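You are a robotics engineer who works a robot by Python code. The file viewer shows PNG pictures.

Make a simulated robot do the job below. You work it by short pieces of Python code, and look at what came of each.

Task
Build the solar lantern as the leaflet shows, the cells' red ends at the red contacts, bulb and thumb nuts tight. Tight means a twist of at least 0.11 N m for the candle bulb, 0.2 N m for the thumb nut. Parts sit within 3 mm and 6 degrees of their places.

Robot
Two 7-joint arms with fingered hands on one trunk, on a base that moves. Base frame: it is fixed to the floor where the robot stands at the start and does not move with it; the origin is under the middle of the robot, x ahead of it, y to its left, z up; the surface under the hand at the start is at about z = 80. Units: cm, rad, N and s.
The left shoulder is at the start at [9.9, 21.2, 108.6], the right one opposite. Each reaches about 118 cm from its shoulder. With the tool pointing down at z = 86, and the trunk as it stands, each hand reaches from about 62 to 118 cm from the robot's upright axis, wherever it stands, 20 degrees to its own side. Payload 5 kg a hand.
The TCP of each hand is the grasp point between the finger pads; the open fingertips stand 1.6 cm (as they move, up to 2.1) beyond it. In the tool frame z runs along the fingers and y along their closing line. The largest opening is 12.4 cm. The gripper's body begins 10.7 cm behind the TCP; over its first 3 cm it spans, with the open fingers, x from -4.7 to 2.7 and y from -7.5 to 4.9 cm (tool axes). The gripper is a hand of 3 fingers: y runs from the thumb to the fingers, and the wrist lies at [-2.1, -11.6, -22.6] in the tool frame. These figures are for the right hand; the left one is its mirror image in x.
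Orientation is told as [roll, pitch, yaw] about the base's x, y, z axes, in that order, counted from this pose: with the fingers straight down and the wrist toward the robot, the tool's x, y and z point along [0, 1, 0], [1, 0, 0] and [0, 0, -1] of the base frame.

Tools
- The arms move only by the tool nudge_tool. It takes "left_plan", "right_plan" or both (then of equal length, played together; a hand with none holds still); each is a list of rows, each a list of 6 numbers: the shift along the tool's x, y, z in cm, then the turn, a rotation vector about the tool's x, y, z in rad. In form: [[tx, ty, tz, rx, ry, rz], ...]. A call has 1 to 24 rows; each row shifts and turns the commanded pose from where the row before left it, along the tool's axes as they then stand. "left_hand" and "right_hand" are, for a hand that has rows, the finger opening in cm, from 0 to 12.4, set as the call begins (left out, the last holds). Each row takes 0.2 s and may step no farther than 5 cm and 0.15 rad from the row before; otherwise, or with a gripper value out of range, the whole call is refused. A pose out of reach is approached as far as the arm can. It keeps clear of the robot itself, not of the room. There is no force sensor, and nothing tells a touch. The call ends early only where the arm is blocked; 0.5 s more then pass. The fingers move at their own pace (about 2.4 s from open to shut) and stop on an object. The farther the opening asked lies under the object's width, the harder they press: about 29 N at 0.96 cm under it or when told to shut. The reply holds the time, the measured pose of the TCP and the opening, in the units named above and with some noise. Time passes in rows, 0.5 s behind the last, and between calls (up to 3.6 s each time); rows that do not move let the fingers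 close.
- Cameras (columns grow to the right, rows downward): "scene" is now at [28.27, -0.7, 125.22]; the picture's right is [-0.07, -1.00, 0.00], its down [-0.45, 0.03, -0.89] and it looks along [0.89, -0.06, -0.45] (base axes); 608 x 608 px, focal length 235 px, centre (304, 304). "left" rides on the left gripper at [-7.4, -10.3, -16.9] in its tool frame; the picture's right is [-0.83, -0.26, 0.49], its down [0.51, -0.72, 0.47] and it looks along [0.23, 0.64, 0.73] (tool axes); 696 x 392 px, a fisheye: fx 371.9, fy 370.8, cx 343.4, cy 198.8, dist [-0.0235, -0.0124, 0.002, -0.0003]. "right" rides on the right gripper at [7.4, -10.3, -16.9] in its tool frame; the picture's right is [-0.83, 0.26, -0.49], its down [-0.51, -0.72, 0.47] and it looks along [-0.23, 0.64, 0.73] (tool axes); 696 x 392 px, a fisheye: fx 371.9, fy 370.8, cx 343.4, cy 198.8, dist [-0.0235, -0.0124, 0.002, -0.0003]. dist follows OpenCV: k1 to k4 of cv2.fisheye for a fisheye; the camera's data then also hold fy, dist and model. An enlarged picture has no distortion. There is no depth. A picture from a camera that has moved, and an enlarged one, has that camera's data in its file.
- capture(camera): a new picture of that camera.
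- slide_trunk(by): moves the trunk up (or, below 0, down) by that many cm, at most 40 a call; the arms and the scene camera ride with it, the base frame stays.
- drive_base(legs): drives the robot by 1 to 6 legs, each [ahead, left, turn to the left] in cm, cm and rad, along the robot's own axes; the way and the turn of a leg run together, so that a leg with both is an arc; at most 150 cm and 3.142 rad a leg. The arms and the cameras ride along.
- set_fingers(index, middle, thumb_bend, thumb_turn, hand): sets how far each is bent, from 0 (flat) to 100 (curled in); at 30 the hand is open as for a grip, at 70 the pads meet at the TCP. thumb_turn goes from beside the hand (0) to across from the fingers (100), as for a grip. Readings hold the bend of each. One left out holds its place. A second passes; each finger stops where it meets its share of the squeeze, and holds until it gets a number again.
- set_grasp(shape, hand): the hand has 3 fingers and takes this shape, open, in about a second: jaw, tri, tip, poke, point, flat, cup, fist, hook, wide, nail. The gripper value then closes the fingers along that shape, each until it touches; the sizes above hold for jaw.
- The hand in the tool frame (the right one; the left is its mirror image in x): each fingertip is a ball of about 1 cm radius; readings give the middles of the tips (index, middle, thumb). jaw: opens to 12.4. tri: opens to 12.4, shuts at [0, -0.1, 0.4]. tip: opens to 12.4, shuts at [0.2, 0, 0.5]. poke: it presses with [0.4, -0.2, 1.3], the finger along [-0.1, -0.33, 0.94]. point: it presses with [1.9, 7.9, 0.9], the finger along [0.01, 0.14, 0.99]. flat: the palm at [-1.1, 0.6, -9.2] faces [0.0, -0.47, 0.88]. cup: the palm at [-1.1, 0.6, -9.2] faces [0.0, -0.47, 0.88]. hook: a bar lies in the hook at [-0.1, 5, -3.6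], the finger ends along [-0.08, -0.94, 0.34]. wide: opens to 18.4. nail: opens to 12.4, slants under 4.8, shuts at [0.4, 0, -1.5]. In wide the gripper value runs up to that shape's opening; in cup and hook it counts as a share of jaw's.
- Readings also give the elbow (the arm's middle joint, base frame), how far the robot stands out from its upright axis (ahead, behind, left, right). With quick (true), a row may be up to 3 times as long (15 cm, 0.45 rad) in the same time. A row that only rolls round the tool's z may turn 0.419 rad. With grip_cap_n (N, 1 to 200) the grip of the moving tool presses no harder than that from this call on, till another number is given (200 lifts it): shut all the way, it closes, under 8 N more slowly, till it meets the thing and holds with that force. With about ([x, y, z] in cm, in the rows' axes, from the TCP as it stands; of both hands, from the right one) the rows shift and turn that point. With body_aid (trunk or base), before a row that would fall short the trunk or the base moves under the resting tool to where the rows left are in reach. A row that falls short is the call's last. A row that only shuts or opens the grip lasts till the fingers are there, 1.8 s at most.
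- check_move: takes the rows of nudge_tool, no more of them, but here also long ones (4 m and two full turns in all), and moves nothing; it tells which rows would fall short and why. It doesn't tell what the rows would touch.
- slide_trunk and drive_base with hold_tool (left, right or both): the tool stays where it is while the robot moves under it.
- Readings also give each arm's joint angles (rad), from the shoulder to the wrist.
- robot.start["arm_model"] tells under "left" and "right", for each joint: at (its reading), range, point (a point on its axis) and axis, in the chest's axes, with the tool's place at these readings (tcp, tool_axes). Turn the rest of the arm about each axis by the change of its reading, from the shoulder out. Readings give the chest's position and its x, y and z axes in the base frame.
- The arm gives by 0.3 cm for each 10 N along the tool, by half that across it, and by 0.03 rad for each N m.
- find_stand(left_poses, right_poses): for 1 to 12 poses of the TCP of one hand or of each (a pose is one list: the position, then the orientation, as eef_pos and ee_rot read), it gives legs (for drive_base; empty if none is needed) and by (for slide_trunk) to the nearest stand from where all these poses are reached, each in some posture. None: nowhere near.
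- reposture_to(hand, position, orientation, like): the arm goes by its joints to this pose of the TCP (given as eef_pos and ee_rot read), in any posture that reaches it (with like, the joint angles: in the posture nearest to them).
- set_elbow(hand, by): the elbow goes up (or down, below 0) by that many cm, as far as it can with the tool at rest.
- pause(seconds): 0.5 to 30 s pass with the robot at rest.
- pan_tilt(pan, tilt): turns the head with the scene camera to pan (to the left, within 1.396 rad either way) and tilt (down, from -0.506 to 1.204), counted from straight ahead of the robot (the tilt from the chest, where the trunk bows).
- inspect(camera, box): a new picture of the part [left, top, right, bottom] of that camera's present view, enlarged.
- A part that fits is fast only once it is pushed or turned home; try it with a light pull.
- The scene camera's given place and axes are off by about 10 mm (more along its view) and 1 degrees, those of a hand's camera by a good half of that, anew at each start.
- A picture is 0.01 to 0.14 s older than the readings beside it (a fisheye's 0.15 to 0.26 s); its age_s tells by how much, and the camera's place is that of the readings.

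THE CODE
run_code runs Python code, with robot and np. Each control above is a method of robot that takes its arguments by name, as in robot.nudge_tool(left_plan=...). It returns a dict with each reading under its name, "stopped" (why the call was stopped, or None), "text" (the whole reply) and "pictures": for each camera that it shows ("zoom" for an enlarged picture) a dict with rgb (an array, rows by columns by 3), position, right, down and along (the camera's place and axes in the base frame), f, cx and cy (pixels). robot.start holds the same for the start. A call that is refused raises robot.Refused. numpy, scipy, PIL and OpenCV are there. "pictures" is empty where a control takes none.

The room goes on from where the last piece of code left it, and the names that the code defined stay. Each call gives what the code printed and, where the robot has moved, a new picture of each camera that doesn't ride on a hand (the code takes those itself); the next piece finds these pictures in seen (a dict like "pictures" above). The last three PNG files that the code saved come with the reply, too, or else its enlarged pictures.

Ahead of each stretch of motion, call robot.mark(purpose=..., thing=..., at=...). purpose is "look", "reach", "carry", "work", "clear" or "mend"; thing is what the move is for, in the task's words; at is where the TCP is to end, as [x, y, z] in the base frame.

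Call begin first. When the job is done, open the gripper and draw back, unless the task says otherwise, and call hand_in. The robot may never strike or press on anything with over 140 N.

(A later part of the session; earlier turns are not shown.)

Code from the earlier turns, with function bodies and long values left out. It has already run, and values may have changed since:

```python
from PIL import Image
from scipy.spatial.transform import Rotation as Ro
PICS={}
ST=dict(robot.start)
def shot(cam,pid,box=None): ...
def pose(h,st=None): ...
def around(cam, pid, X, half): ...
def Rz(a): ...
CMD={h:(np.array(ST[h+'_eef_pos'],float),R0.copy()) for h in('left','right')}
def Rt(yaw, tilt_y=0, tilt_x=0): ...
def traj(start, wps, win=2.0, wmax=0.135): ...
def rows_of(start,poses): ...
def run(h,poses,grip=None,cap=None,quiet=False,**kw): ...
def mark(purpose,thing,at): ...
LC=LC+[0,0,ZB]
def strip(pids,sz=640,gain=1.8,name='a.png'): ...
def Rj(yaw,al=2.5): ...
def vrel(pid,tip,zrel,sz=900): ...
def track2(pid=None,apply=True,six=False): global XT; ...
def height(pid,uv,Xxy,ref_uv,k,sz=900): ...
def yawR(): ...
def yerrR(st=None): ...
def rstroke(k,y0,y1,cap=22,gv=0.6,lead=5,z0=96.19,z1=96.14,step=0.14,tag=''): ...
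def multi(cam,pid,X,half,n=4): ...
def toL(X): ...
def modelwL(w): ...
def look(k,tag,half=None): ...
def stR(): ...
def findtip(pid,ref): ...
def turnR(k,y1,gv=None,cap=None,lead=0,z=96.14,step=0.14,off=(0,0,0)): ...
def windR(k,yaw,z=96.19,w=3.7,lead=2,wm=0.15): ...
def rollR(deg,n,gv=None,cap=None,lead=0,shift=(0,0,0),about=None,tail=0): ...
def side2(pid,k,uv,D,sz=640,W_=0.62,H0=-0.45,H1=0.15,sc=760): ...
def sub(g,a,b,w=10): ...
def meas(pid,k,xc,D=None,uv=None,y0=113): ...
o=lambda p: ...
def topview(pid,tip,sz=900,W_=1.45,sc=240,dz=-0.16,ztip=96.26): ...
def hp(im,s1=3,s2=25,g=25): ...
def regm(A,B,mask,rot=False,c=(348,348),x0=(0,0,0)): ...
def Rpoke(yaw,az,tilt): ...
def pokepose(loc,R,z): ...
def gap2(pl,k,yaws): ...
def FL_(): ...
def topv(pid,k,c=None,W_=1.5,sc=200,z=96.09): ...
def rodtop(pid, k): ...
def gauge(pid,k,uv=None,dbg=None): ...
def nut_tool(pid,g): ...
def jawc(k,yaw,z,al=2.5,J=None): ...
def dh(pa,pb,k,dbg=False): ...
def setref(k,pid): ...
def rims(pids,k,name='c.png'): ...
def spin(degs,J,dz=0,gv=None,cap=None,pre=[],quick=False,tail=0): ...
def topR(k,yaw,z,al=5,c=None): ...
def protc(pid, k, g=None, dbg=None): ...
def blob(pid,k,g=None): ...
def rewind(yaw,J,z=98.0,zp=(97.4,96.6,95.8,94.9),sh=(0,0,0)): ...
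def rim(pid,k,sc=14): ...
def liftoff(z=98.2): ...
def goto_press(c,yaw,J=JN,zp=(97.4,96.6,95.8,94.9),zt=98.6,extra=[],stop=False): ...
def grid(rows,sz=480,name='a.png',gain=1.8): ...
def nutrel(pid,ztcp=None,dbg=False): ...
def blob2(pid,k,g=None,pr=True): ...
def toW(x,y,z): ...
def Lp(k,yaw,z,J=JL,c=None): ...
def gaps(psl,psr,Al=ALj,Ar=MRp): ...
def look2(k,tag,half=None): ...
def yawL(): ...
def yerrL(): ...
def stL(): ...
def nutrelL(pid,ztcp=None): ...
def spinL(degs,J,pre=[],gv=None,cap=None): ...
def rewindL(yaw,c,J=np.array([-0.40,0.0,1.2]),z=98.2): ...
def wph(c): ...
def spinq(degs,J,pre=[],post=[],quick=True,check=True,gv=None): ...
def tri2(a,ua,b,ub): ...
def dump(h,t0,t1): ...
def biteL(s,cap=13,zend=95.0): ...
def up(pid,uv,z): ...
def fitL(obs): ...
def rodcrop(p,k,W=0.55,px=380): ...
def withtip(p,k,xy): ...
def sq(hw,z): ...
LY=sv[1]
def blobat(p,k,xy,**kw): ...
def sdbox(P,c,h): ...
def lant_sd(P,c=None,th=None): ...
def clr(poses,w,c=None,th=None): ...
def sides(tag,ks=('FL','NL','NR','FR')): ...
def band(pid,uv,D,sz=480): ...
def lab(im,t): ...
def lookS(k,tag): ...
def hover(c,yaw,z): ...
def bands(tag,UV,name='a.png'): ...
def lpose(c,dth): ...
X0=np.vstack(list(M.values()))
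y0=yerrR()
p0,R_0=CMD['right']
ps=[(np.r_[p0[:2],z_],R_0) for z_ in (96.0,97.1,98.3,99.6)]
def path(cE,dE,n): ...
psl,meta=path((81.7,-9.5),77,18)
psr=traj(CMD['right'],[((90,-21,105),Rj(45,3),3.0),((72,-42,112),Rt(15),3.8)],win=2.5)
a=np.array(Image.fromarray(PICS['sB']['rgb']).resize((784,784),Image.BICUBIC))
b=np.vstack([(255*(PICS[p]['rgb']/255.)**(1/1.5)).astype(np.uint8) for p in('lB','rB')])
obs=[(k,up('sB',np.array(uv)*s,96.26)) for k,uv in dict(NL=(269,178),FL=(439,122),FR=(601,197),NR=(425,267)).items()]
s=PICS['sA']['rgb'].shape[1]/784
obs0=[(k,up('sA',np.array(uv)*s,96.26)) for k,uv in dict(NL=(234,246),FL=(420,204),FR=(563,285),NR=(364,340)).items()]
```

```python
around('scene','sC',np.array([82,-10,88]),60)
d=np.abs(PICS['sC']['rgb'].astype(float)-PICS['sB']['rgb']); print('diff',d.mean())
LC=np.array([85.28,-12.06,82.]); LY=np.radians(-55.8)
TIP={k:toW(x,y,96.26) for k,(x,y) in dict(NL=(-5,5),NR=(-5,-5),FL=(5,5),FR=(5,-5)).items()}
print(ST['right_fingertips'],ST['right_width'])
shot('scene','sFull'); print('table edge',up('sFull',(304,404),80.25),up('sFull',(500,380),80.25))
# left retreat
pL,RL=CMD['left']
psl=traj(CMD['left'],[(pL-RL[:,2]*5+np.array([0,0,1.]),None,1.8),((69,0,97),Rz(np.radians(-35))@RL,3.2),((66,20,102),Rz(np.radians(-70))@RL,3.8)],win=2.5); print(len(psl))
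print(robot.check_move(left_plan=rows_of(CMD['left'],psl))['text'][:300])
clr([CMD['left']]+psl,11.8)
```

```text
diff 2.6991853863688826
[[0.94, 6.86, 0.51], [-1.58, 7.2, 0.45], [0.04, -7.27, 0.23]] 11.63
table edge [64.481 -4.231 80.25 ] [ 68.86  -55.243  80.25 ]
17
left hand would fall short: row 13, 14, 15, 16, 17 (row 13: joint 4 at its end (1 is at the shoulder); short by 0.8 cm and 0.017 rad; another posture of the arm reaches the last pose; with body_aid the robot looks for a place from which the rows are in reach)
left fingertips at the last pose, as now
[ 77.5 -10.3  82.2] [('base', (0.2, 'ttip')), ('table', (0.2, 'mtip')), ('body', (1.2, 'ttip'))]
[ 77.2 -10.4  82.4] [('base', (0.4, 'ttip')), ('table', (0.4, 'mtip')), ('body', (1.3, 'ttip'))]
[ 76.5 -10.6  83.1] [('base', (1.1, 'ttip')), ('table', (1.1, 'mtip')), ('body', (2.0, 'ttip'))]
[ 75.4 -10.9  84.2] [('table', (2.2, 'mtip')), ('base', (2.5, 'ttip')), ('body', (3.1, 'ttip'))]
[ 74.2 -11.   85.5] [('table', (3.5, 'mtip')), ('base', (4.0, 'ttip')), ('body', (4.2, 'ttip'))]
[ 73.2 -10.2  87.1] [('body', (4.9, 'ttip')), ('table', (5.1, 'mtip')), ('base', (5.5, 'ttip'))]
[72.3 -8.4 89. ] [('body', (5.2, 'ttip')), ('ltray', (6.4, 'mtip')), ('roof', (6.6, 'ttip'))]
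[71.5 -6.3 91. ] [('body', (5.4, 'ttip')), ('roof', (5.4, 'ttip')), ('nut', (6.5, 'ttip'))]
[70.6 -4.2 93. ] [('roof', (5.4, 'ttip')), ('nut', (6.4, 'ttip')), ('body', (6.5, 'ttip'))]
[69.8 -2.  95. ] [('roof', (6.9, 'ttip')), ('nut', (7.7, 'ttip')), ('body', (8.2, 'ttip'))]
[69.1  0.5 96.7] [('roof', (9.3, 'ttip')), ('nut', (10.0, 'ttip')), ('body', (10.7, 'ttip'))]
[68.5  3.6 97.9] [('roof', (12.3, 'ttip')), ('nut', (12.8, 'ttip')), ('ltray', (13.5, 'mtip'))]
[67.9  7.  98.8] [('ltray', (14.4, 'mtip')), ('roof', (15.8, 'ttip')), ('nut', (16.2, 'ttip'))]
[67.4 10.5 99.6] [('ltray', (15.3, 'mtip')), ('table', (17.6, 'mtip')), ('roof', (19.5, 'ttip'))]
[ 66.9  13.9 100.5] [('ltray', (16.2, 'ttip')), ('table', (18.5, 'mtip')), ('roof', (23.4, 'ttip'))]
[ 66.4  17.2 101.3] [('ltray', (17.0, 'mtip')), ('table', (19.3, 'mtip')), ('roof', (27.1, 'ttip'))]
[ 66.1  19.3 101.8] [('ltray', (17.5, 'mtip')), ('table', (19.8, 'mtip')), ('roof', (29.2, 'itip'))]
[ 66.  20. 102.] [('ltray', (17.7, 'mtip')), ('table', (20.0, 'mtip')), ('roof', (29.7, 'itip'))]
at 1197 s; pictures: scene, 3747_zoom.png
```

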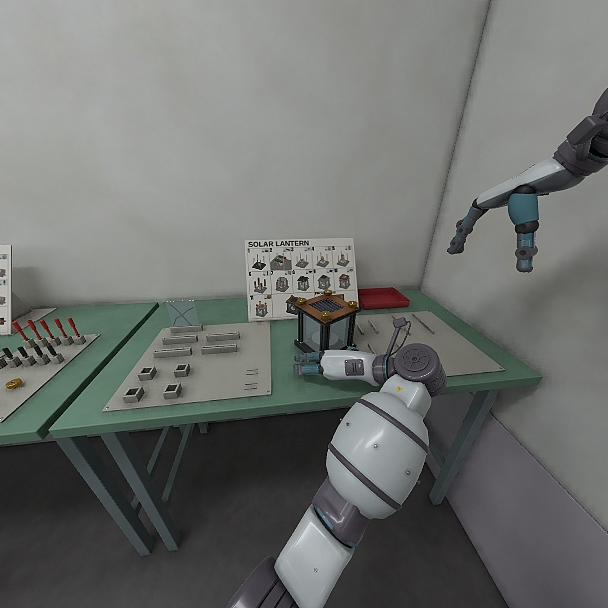

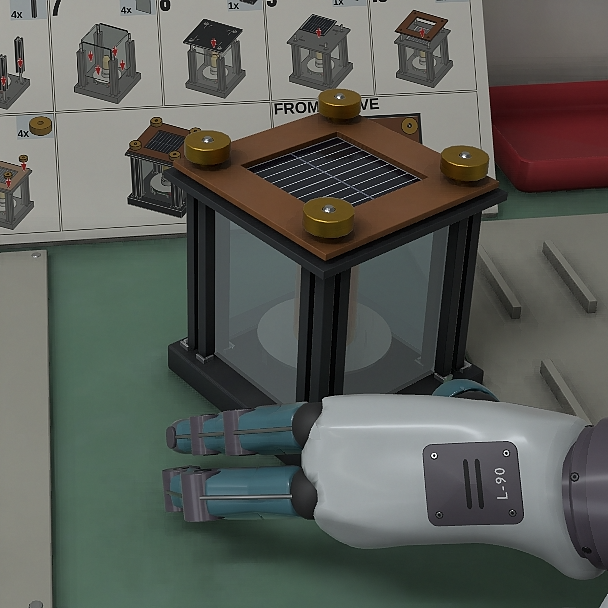

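```python
psl=traj(CMD['left'],[(pL-RL[:,2]*5+np.array([0,0,1.]),None,1.8),((71,1,95),Rz(np.radians(-40))@RL,3.2),((75,20,101),Rz(np.radians(-77))@RL,3.8)],win=2.5); print(len(psl))
print(robot.check_move(left_plan=rows_of(CMD['left'],psl))['text'][:300])
clr(psl[3:],11.8)
def span(c,thdeg,z=96.3,beta=18.2):
    yaw=thdeg+135-beta-3.6; R=Rt(yaw,0,0); R=R@Ro.from_euler('x',-1.0,degrees=True).as_matrix()
    return np.r_[np.array(c[:2])-(R@np.array([0.47,-0.08,0.35]))[:2],z],R
p,R=span(LC,-55.8); print('tips',[(p+R@np.array(t)).round(2) for t in ([0.9,7.1,0.45],[-1.6,7.2,0.45],[0.04,-7.27,0.23])])
ph,Rh=span(LC,-55.8-6,98.6)
psr=traj(CMD['right'],[(ph+np.array([-2,-8,4.5]),Rh,3.6),(ph,Rh,2.2)],win=2.5); print(len(psr))
tst=[span(LC,-61.8)]+[span((LC[0]-3*min(1,a/40),LC[1]+0.3),-55.8+a) for a in range(0,71,10)]
print(robot.check_move(right_plan=rows_of(CMD['right'],psr[-8:]+tst))['text'][:500])
print(gaps([psl[-1]],psr+tst))
```

```text
17
every row is in reach
left fingertips at the last pose, as now bent (base frame): [[81.7, 22.1, 102.3], [81.4, 23.5, 100.3], [68.4, 16.7, 100.3]]
[ 74.3 -11.   85.4] [('table', (3.4, 'mtip')), ('base', (3.9, 'ttip')), ('body', (4.1, 'ttip'))]
[ 73.4 -10.1  86.8] [('body', (4.7, 'ttip')), ('table', (4.8, 'mtip')), ('base', (5.2, 'ttip'))]
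[72.9 -8.2 88.4] [('body', (4.7, 'ttip')), ('ltray', (5.8, 'mtip')), ('base', (6.3, 'ttip'))]
[72.4 -6.  90. ] [('body', (4.7, 'ttip')), ('roof', (5.4, 'ttip')), ('ltray', (6.0, 'mtip'))]
[71.9 -3.7 91.6] [('roof', (4.9, 'ttip')), ('body', (5.5, 'ttip')), ('nut', (6.1, 'ttip'))]
[71.5 -1.4 93.3] [('roof', (6.0, 'ttip')), ('nut', (7.0, 'ttip')), ('body', (7.2, 'ttip'))]
[71.4  1.1 94.7] [('roof', (8.1, 'ttip')), ('nut', (8.8, 'ttip')), ('body', (9.2, 'ttip'))]
[71.7  4.1 96. ] [('roof', (10.6, 'ttip')), ('nut', (11.3, 'ttip')), ('ltray', (11.6, 'mtip'))]
[72.4  7.5 97. ] [('ltray', (12.7, 'mtip')), ('roof', (13.7, 'ttip')), ('nut', (14.2, 'ttip'))]
[73.1 10.8 98.1] [('ltray', (13.8, 'mtip')), ('table', (16.1, 'mtip')), ('roof', (16.9, 'ttip'))]
[73.8 14.1 99.2] [('ltray', (14.8, 'mtip')), ('table', (17.2, 'mtip')), ('roof', (20.2, 'ttip'))]
[ 74.4  17.3 100.2] [('ltray', (15.8, 'mtip')), ('table', (18.2, 'mtip')), ('roof', (23.3, 'ttip'))]
[ 74.9  19.3 100.8] [('ltray', (16.5, 'mtip')), ('table', (18.8, 'mtip')), ('roof', (24.9, 'itip'))]
[ 75.  20. 101.] [('ltray', (16.7, 'mtip')), ('table', (19.0, 'mtip')), ('roof', (25.4, 'itip'))]
tips [array([88.79, -5.78, 95.97]), array([90.95, -7.04, 95.98]), array([ 81.77, -18.35,  95.94])]
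15
right hand would fall short: row 16, 17 (row 16: joint 2 at its end (1 is at the shoulder); short by 0.1 cm and 0.087 rad; another posture of the arm reaches the last pose; with body_aid the robot looks for a place from which the rows are in reach)
right fingertips at the last pose, as now bent (base frame): [[77.6, -6.5, 95.9], [79.4, -4.7, 95.9], [87.0, -17.2, 96.0]]
[57.1, 55.2, 52.3, 49.3, 46.3, 43.4, 40.6, 38.0, 35.6, 33.7, 32.1, 30.5, 29.0, 28.0, 27.7, 27.7, 27.1, 26.4, 25.8, 25.4, 25.2, 25.3, 25.1, 24.8]
at 1199 s; pictures: scene
```

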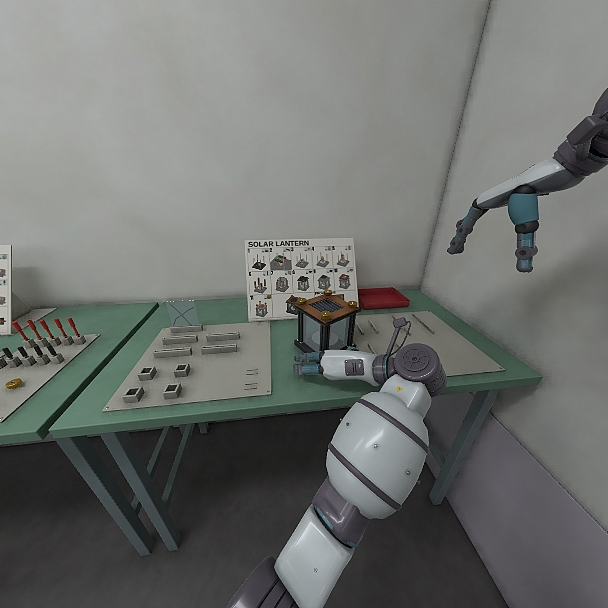

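```python
def span(c,thdeg,z=96.3,beta=18.2,lean=0):
    yaw=thdeg+135-beta-3.6; R=Rt(yaw,0,0)@Ro.from_euler('x',-1.0,degrees=True).as_matrix()
    ax=R@np.array([0.86,14.37,0.22]); ax/=np.linalg.norm(ax); R=Ro.from_rotvec(ax*np.radians(lean)).as_matrix()@R
    return np.array([c[0],c[1],z-0.345])-R@np.array([0.47,-0.08,0.345]),R
for lean in (-12,-6,6,12):
    tst=[span(LC,-61.8)]+[span((LC[0]-3*min(1,a/40),LC[1]+0.3),-55.8+a,lean=lean*a/70) for a in range(0,71,10)]
    print(lean,robot.check_move(right_plan=rows_of(CMD['right'],psr[-8:]+tst))['text'][:150].split('\n')[0], tst[-1][1][:,2].round(2))
```

```text
-12 every row is in reach [ 0.15  0.15 -0.98]
-6 right hand would fall short: row 17 (row 17: joint 2 at its end (1 is at the shoulder); short by 0.1 cm and 0.07 rad; another posture of the arm reach [ 0.07  0.08 -0.99]
6 right hand would fall short: row 16, 17 (row 16: joint 2 at its end (1 is at the shoulder); short by 0.1 cm and 0.209 rad; another posture of the arm  [-0.09 -0.05 -0.99]
12 right hand would fall short: row 15, 16, 17 (row 15: joint 2 at its end (1 is at the shoulder); short by 0.1 cm and 0.14 rad; another posture of the a [-0.17 -0.12 -0.98]
at 1202 s; pictures: scene
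```

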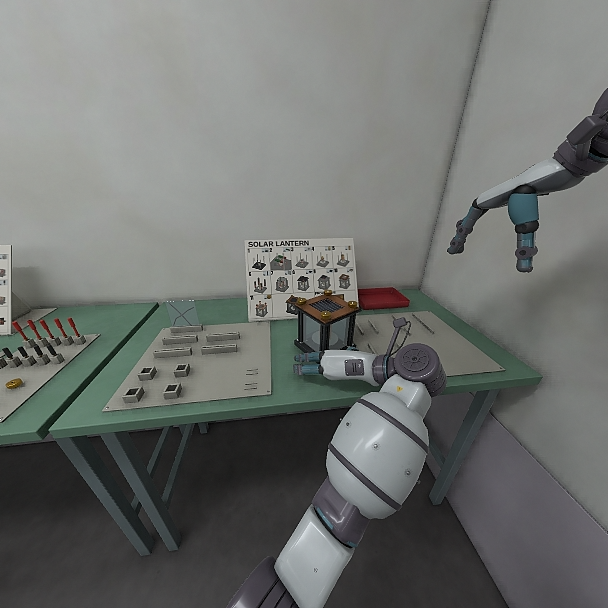

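```python
mark('clear','lantern',psl[-1][0]); r=run('left',psl); print(ST['left_elbow'])
assert not r['stopped']
around('scene','sD',np.array([82,-10,88]),60)
mark('mend','lantern',psr[-1][0]); run('right',psr); print(ST['right_fingertips'],ST['right_elbow'])
around('scene','sE',np.array([85,-12,96]),45); around('right','rE',np.array([85,-12,96]),150); around('left','lE',np.array([85,-12,95]),90)
grid([['sD','sE'],['rE','lE']],sz=760,gain=1.6)
```

```text
left t 1205.9 pos [ 74.84  19.93 101.12] err [-0.16 -0.07  0.12] rot err(deg) [ 0.041  0.014 -0.052] w 11.75 stopped None
[34.7, 42.94, 73.43]
right t 1210.1 pos [ 85.55 -12.31  98.6 ] err [-0.143 -0.015  0.   ] rot err(deg) [-0.566  0.159 -0.123] w 11.63 stopped None
[[0.94, 6.86, 0.51], [-1.58, 7.2, 0.45], [0.04, -7.27, 0.23]] [45.62, -50.86, 120.13]
at 1211 s; pictures: scene, a.png
```

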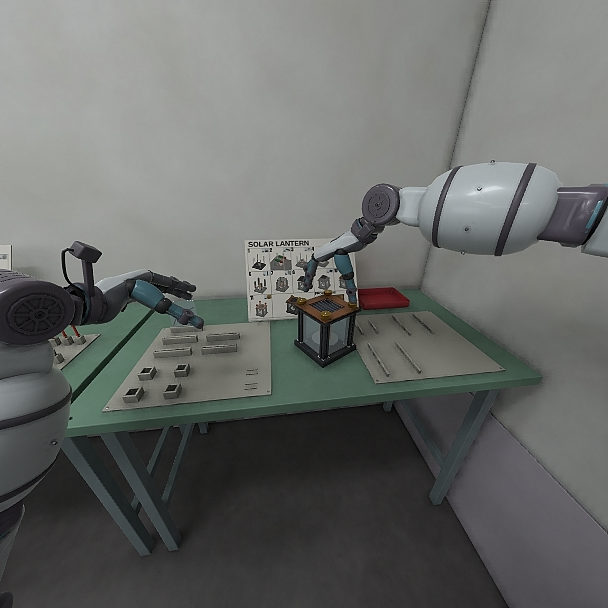

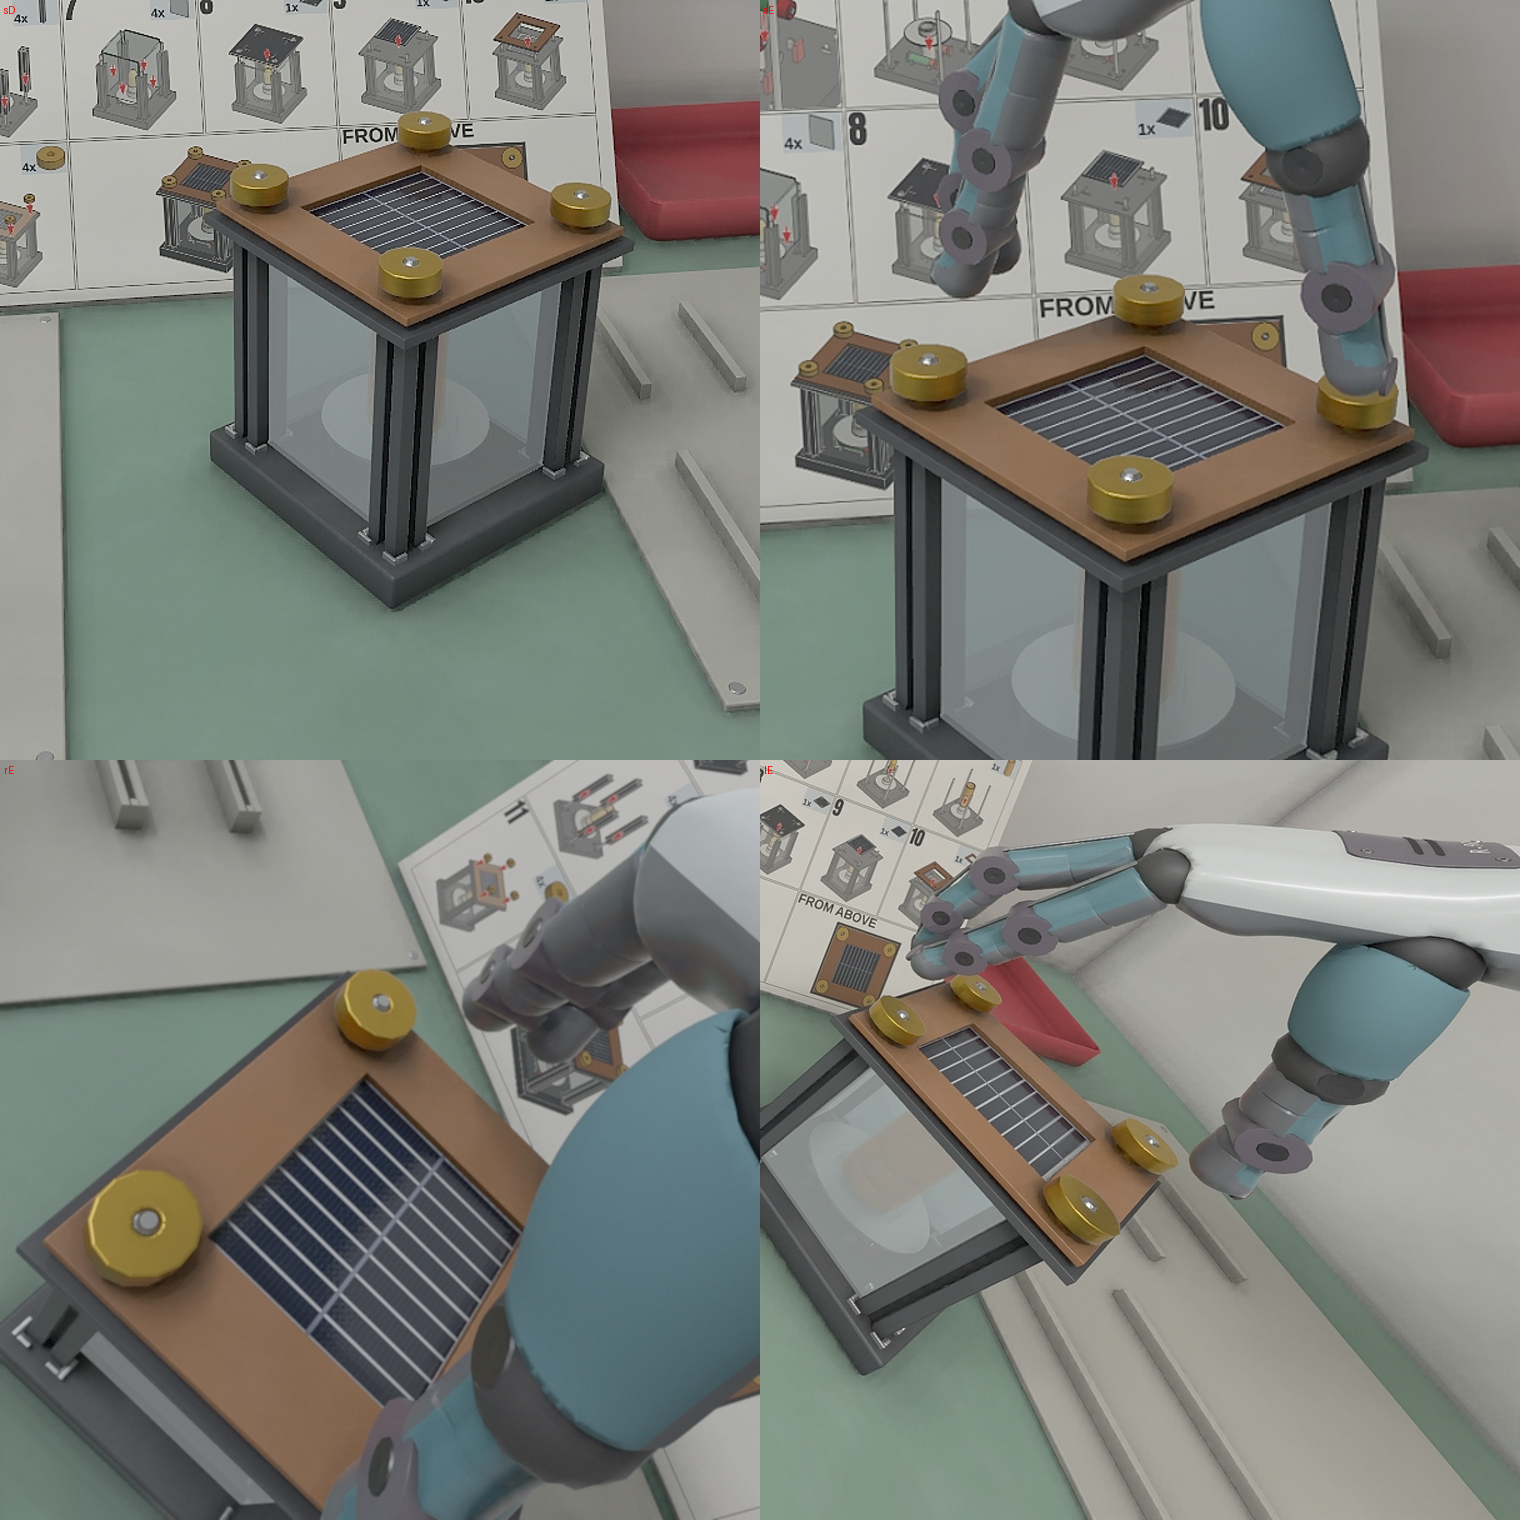

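```python
s=PICS['rE']['rgb'].shape[1]/760
c_,th_=fitL([(k,up('rE',np.array(uv)*s,96.26)) for k,uv in dict(NL=(382,241),NR=(146,462)).items()])
s=PICS['sD']['rgb'].shape[1]/760
fitL([(k,up('sD',np.array(uv)*s,96.26)) for k,uv in dict(NL=(260,173),FL=(425,119),FR=(582,192),NR=(411,259)).items()])
p,R=pose('right')
def loc(X,c,th): d=X[:2]-c; return np.array([np.cos(th)*d[0]+np.sin(th)*d[1],-np.sin(th)*d[0]+np.cos(th)*d[1],X[2]]).round(2)
print([loc(p+R@np.array(t),c_,th_) for t in ST['right_fingertips']])
```

```text
centre [ 85.31 -11.94] yaw -56.1 res [0.04 0.04]
centre [ 85.18 -11.96] yaw -56.1 res [0.03 0.02 0.01 0.03]
[array([-2.51,  6.26, 98.14]), array([-0.21,  7.34, 98.21]), array([ 2.57, -6.96, 98.31])]
at 1211 s; pictures: none, as the robot has not moved
```

```python
OFF=np.array([0.25,0.2])
def cen(a):
    # centre path: moves at right angles to the pushed diagonal during the first 40 degrees
    c=LC[:2].copy()
    for x in np.arange(0,min(max(a,0),40),0.5): c=c+0.5*(2.8/40)*np.array([np.cos(np.radians(163+x*0.6)),np.sin(np.radians(163+x*0.6))])
    return c
def sp(a,z=96.33): return span(cen(a)+OFF,-56+a,z,lean=-12*max(a,0)/70)
ps=[sp(-6,97.9),sp(-5.5,97.0),sp(-4.5,96.4)]+[sp(a) for a in (-2,1.5,5.5,9.5,13.5,18,22)]
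mark('mend','lantern',ps[-1][0]); run('right',ps); stR()
around('scene','sF',np.array([84,-12,90]),55); around('right','rF',np.array([*cen(22),96]),150); around('left','lF',np.array([84,-12,92]),100)
strip(['sF','rF','lF'],sz=640,gain=1.6); print(cen(22),cen(40))
```

```text
right t 1213.4 pos [ 84.57 -11.44  96.37] err [0.099 0.151 0.008] rot err(deg) [ 0.056  0.09  -0.71 ] w 11.8 stopped None
  t 1213.4 yaw 79.3 w 11.8 tips [[0.95, 7.3, 0.25], [-1.58, 7.2, 0.45], [0.04, -7.27, 0.23]] err tool [-0.06  0.17  0.13] rot [ 0.01  0.07 -0.62] yerr [-0.62 -0.71]
[ 83.769 -11.779] [ 82.512 -11.81 ]
at 1214 s; pictures: scene, a.png
```

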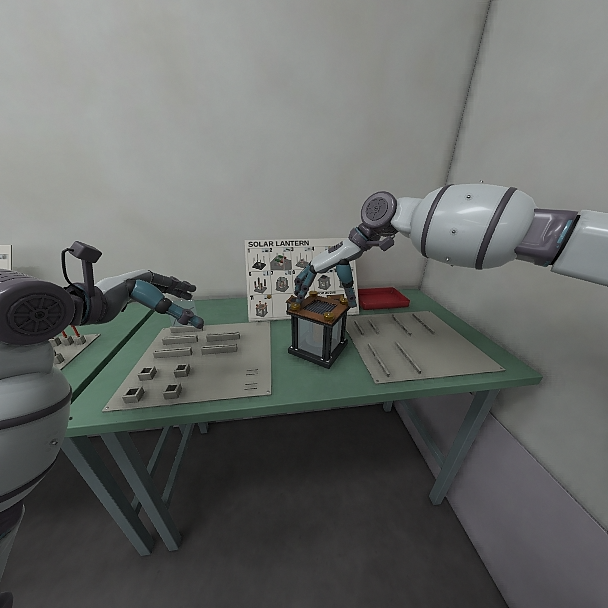

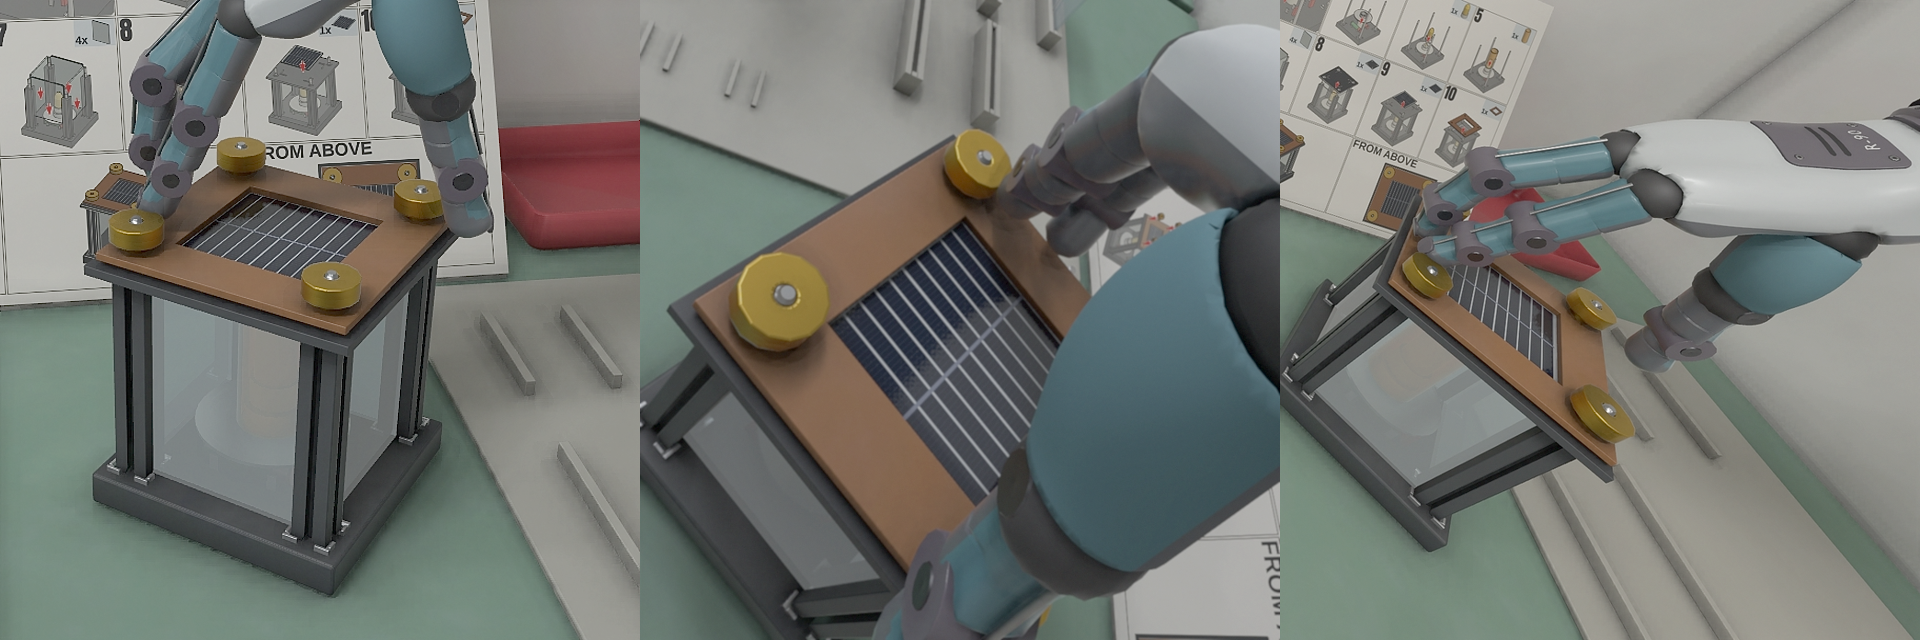

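```python
s=PICS['sF']['rgb'].shape[1]/640
c_,th_=fitL([(k,up('sF',np.array(uv)*s,96.26)) for k,uv in dict(NL=(137,218),FL=(242,145),FR=(421,189),NR=(331,275)).items()])
B={k:up('sF',np.array(uv)*s,80.25) for k,uv in dict(NL=(95,501),NR=(332,597),FR=(440,444)).items()}; print(B)
s0=PICS['sD']['rgb'].shape[1]/760
B0={k:up('sD',np.array(uv)*s0,80.25) for k,uv in dict(NL=(212,463),NR=(394,609),FR=(603,497)).items()}; print(B0)
print('base centre',(B['NL']+B['FR'])/2,'before',(B0['NL']+B0['FR'])/2)
s=PICS['rF']['rgb'].shape[1]/640
c2,th2=fitL([(k,up('rF',np.array(uv)*s,96.26)) for k,uv in dict(NL=(985-640,157),NR=(785-640,294)).items()])
p,R=pose('right'); print([loc(p+R@np.array(t),c2,th2) for t in ST['right_fingertips']])
around('scene','sG',np.array([83,-11,81]),34); around('left','lG',np.array([83,-11,81]),60)
strip(['sG','lG'],sz=900,gain=1.8)
```

```text
centre [84.5  -9.99] yaw -35.3 res [0.08 0.04 0.06 0.03]
{'NL': array([83.036, -0.736, 80.25 ]), 'NR': array([ 75.331, -11.736,  80.25 ]), 'FR': array([ 86.824, -19.521,  80.25 ])}
{'NL': array([86.884, -2.691, 80.25 ]), 'NR': array([ 75.991, -10.248,  80.25 ]), 'FR': array([ 83.093, -21.322,  80.25 ])}
base centre [ 84.93  -10.128  80.25 ] before [ 84.989 -12.007  80.25 ]
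centre [ 84.69 -10.16] yaw -35.0 res [0.01 0.01]
[array([-3.14,  5.2 , 96.22]), array([-0.77,  6.13, 96.18]), array([ 3.53, -7.78, 95.98])]
at 1216 s; pictures: a.png
```

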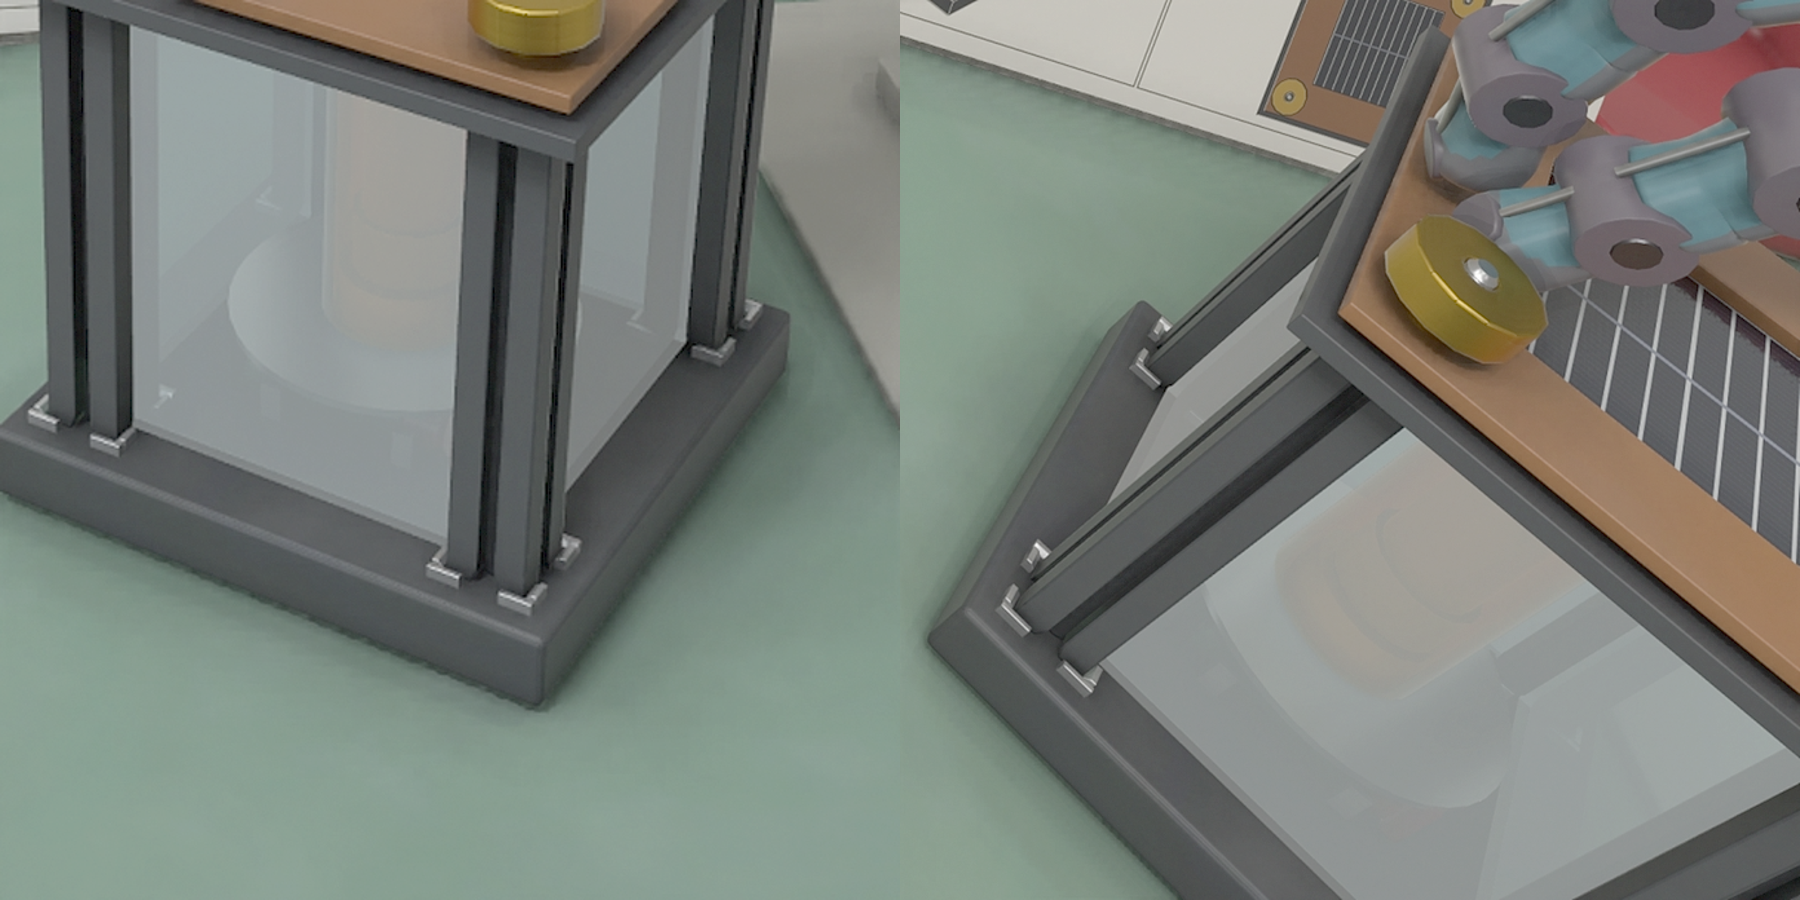

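```python
C1=np.array([85.25,-10.35])
def cen(a):
    c=C1.copy()
    for x in np.arange(22,min(max(a,22),67),0.5): c=c+0.5*(1.3/45)*np.array([np.cos(np.radians(165+x*0.8)),np.sin(np.radians(165+x*0.8))])
    return c
def sp(a,z=96.28,c=None): return span(cen(a) if c is None else c,-56+a,z,lean=-12*max(a,0)/70)
c0=np.array([84.02,-11.58])
ps=[sp(21,96.33,c0+(C1-c0)*0.35),sp(20,96.3,c0+(C1-c0)*0.75),sp(20,96.28,C1)]+[sp(a) for a in (22,25,29,33,37,41)]
mark('mend','lantern',ps[-1][0]); run('right',ps); stR()
around('scene','sH',np.array([84,-10,89]),55); around('right','rH',np.array([*cen(41),96]),150); around('left','lH',np.array([84,-10,90]),100)
strip(['sH','rH','lH'],sz=640,gain=1.6); print(cen(41),cen(67))
```

```text
right t 1218.9 pos [ 85.16 -10.33  96.37] err [ 0.039 -0.016  0.033] rot err(deg) [-0.136  0.299 -1.152] w 11.53 stopped None
  t 1218.9 yaw 98.3 w 11.53 tips [[0.87, 7.0, 0.32], [-1.58, 7.2, 0.45], [-0.33, -7.14, 0.23]] err tool [0.01 0.03 0.15] rot [-0.11  0.35 -1.15] yerr [-1.15 -1.15]
[ 84.711 -10.445] [ 84.051 -10.796]
at 1220 s; pictures: scene, a.png
```

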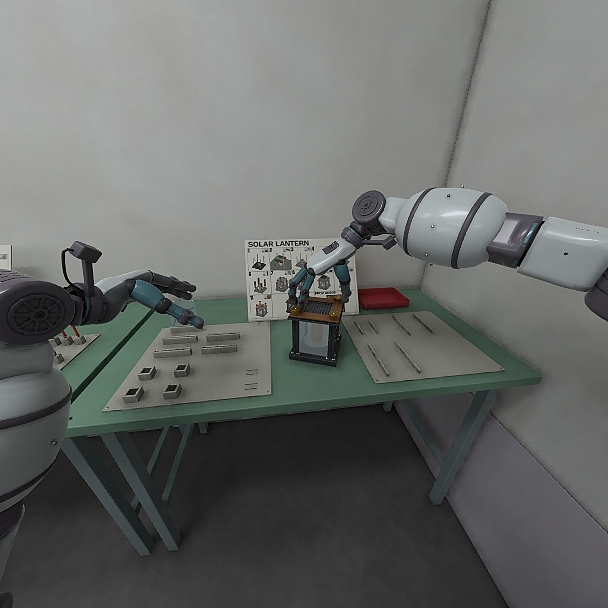

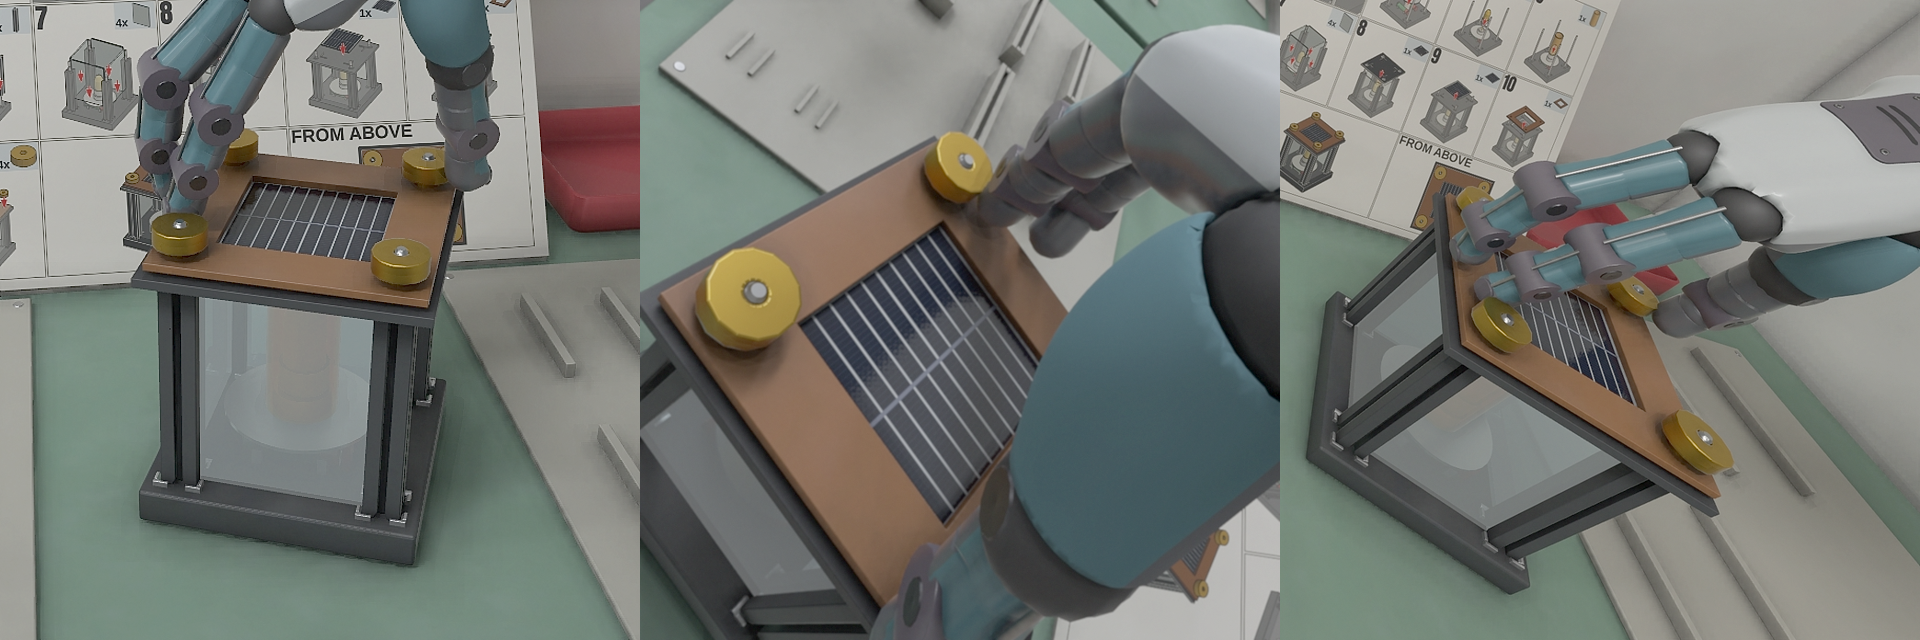

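```python
s=PICS['sH']['rgb'].shape[1]/640
c_,th_=fitL([(k,up('sH',np.array(uv)*s,96.26)) for k,uv in dict(NL=(179,222),FR=(427,154),NR=(401,249)).items()])
B={k:up('sH',np.array(uv)*s,80.25) for k,uv in dict(NL=(140,519),NR=(415,566)).items()}; print(B); e=B['NL']-B['NR']; n_=np.array([e[1],-e[0],0])/np.linalg.norm(e); print('base centre',(B['NL']+B['NR'])/2+6.75*n_)
s=PICS['rH']['rgb'].shape[1]/640
c2,th2=fitL([(k,up('rH',np.array(uv)*s,96.26)) for k,uv in dict(NL=(966-640,158),NR=(757-640,292)).items()])
p,R=pose('right'); print([loc(p+R@np.array(t),c2,th2) for t in ST['right_fingertips']])
```

```text
centre [84.48 -9.35] yaw -17.5 res [0.01 0.04 0.04]
{'NL': array([80.254, -0.945, 80.25 ]), 'NR': array([ 76.108, -13.891,  80.25 ])}
base centre [84.61  -9.477 80.25 ]
centre [84.57 -9.47] yaw -17.3 res [0.01 0.01]
[array([-2.84,  5.39, 96.11]), array([-0.69,  6.59, 96.27]), array([ 4.09, -6.99, 96.02])]
at 1220 s; pictures: none, as the robot has not moved
```

```python
cA=cen(41); cB=cA+np.array([-0.38,1.1])
def cen2(a):
    f=np.clip((a-41)/7,0,1); return cA+(cB-cA)*f+np.array([-0.7,-0.35])*np.clip((a-45)/22,0,1)
def sp2(a,z=96.28): return span(cen2(a),-56+a,z,lean=-12*41/70-7*(a-41)/26)
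ps=[sp2(a) for a in (43,45.5,48,52,56,60,64,67)]
r=robot.check_move(right_plan=rows_of(CMD['right'],ps)); print(r['text'][:250]); assert 'every row' in r['text']
mark('mend','lantern',ps[-1][0]); run('right',ps); stR(); print(ST['right_elbow'])
around('scene','sI',np.array([84,-10,89]),55); around('right','rI',np.array([*cen2(67),96]),150); around('left','lI',np.array([84,-10,90]),100)
strip(['sI','rI','lI'],sz=640,gain=1.6)
```

```text
every row is in reach
right fingertips at the last pose, as now bent (base frame): [[79.2, -4.0, 95.9], [81.1, -2.6, 96.4], [87.9, -15.3, 95.9]]
right t 1223.9 pos [83.72 -9.31 96.32] err [-0.181  0.12  -0.066] rot err(deg) [ 0.07   0.153 -0.237] w 11.8 stopped None
  t 1223.9 yaw 124.5 w 11.8 tips [[1.12, 6.87, 0.45], [-1.58, 7.2, 0.45], [0.02, -7.23, 0.2]] err tool [ 0.12  0.09 -0.08] rot [ 0.03  0.11 -0.23] yerr [-0.23 -0.24]
[51.21, -45.53, 112.76]
at 1225 s; pictures: scene, a.png
```

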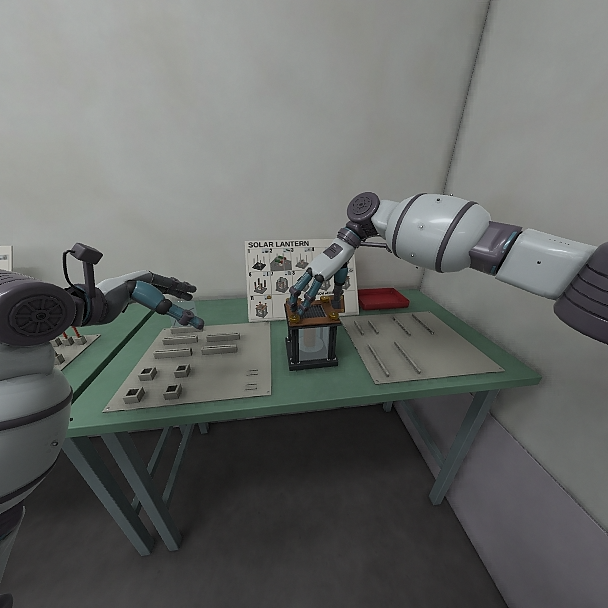

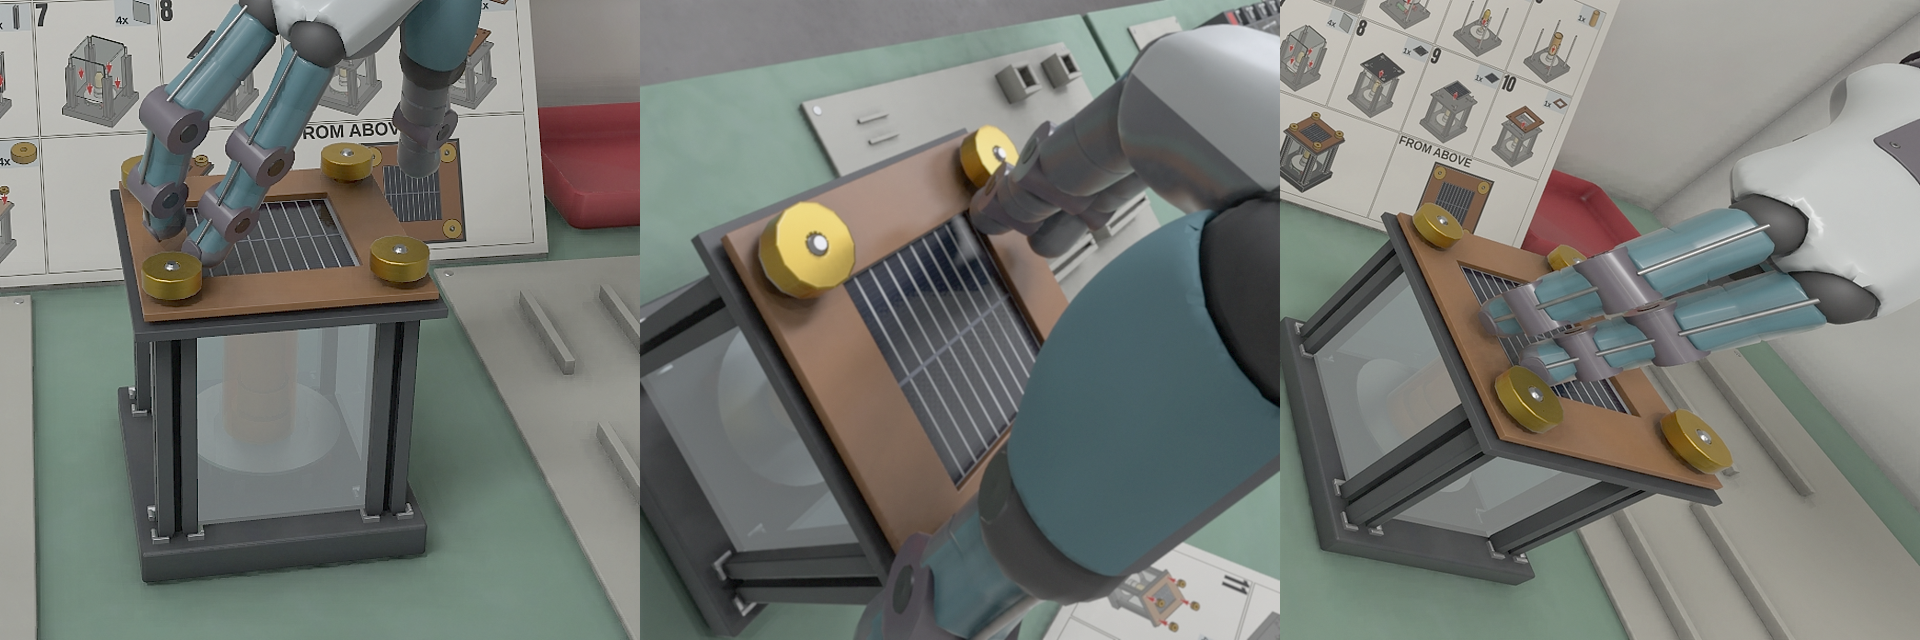

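```python
s=PICS['sI']['rgb'].shape[1]/640
c_,th_=fitL([(k,up('sI',np.array(uv)*s,96.26)) for k,uv in dict(NL=(172,266),FR=(347,151),NR=(400,247)).items()])
B={k:up('sI',np.array(uv)*s,80.25) for k,uv in dict(NL=(143,582),NR=(424,554)).items()}; e=B['NL']-B['NR']; n_=np.array([e[1],-e[0],0])/np.linalg.norm(e); print('base centre',(B['NL']+B['NR'])/2+6.75*n_)
s=PICS['rI']['rgb'].shape[1]/640
c2,th2=fitL([(k,up('rI',np.array(uv)*s,96.26)) for k,uv in dict(NL=(1001-640,154),NR=(819-640,243)).items()])
p,R=pose('right'); print([loc(p+R@np.array(t),c2,th2) for t in ST['right_fingertips']])
print('from start',np.linalg.norm(c_-np.array([81.5,-9.5])))
print([k for k in PICS if k.startswith('s')][:12])
```

```text
centre [82.61 -7.13] yaw 5.7 res [0.07 0.07 0.06]
base centre [82.871 -7.185 80.25 ]
centre [82.68 -7.16] yaw 4.8 res [0.03 0.03]
[array([-3.39,  3.29, 95.85]), array([-1.26,  4.84, 96.51]), array([ 4.42, -8.51, 95.88])]
from start 2.6161712094081295
['s0b', 's0r', 's0l', 's0rf', 's0lf', 's0c', 's0e', 's0', 's0rh', 's0w', 's0refl', 's0bulb']
at 1225 s; pictures: none, as the robot has not moved
```

```python
p,R=CMD['right']
psr=traj(CMD['right'],[(p+np.array([0.3,-0.1,3.2]),None,1.3),((80,-19,105),Rt(95),3.2),((73,-38,108),Rt(50),3.8)],win=2.0); print(len(psr))
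r=robot.check_move(right_plan=rows_of(CMD['right'],psr)); print(r['text'][:200]); assert 'every row' in r['text']
LC=np.array([82.7,-7.16,82.]); LY=np.radians(5.2); TIP={k:toW(x,y,96.26) for k,(x,y) in dict(NL=(-5,5),NR=(-5,-5),FL=(5,5),FR=(5,-5)).items()}
mark('clear','lantern',psr[-1][0]); run('right',psr); print(ST['right_elbow'])
around('scene','sJ',np.array([*LC[:2],88.5]),48); around('right','rJ',np.array([*LC[:2],89]),95); around('left','lJ',np.array([*LC[:2],89]),95)
strip(['sJ','rJ','lJ'],sz=660,gain=1.6)
```

```text
15
every row is in reach
right fingertips at the last pose, as now bent (base frame): [[76.6, -32.2, 107.6], [78.8, -33.4, 107.6], [68.3, -43.4, 108.0]]
right t 1230.2 pos [ 72.92 -37.71 108.09] err [-0.08  0.29  0.09] rot err(deg) [-0.483  0.405  0.134] w 11.8 stopped None
[28.42, -64.21, 117.35]
at 1231 s; pictures: scene, a.png
```

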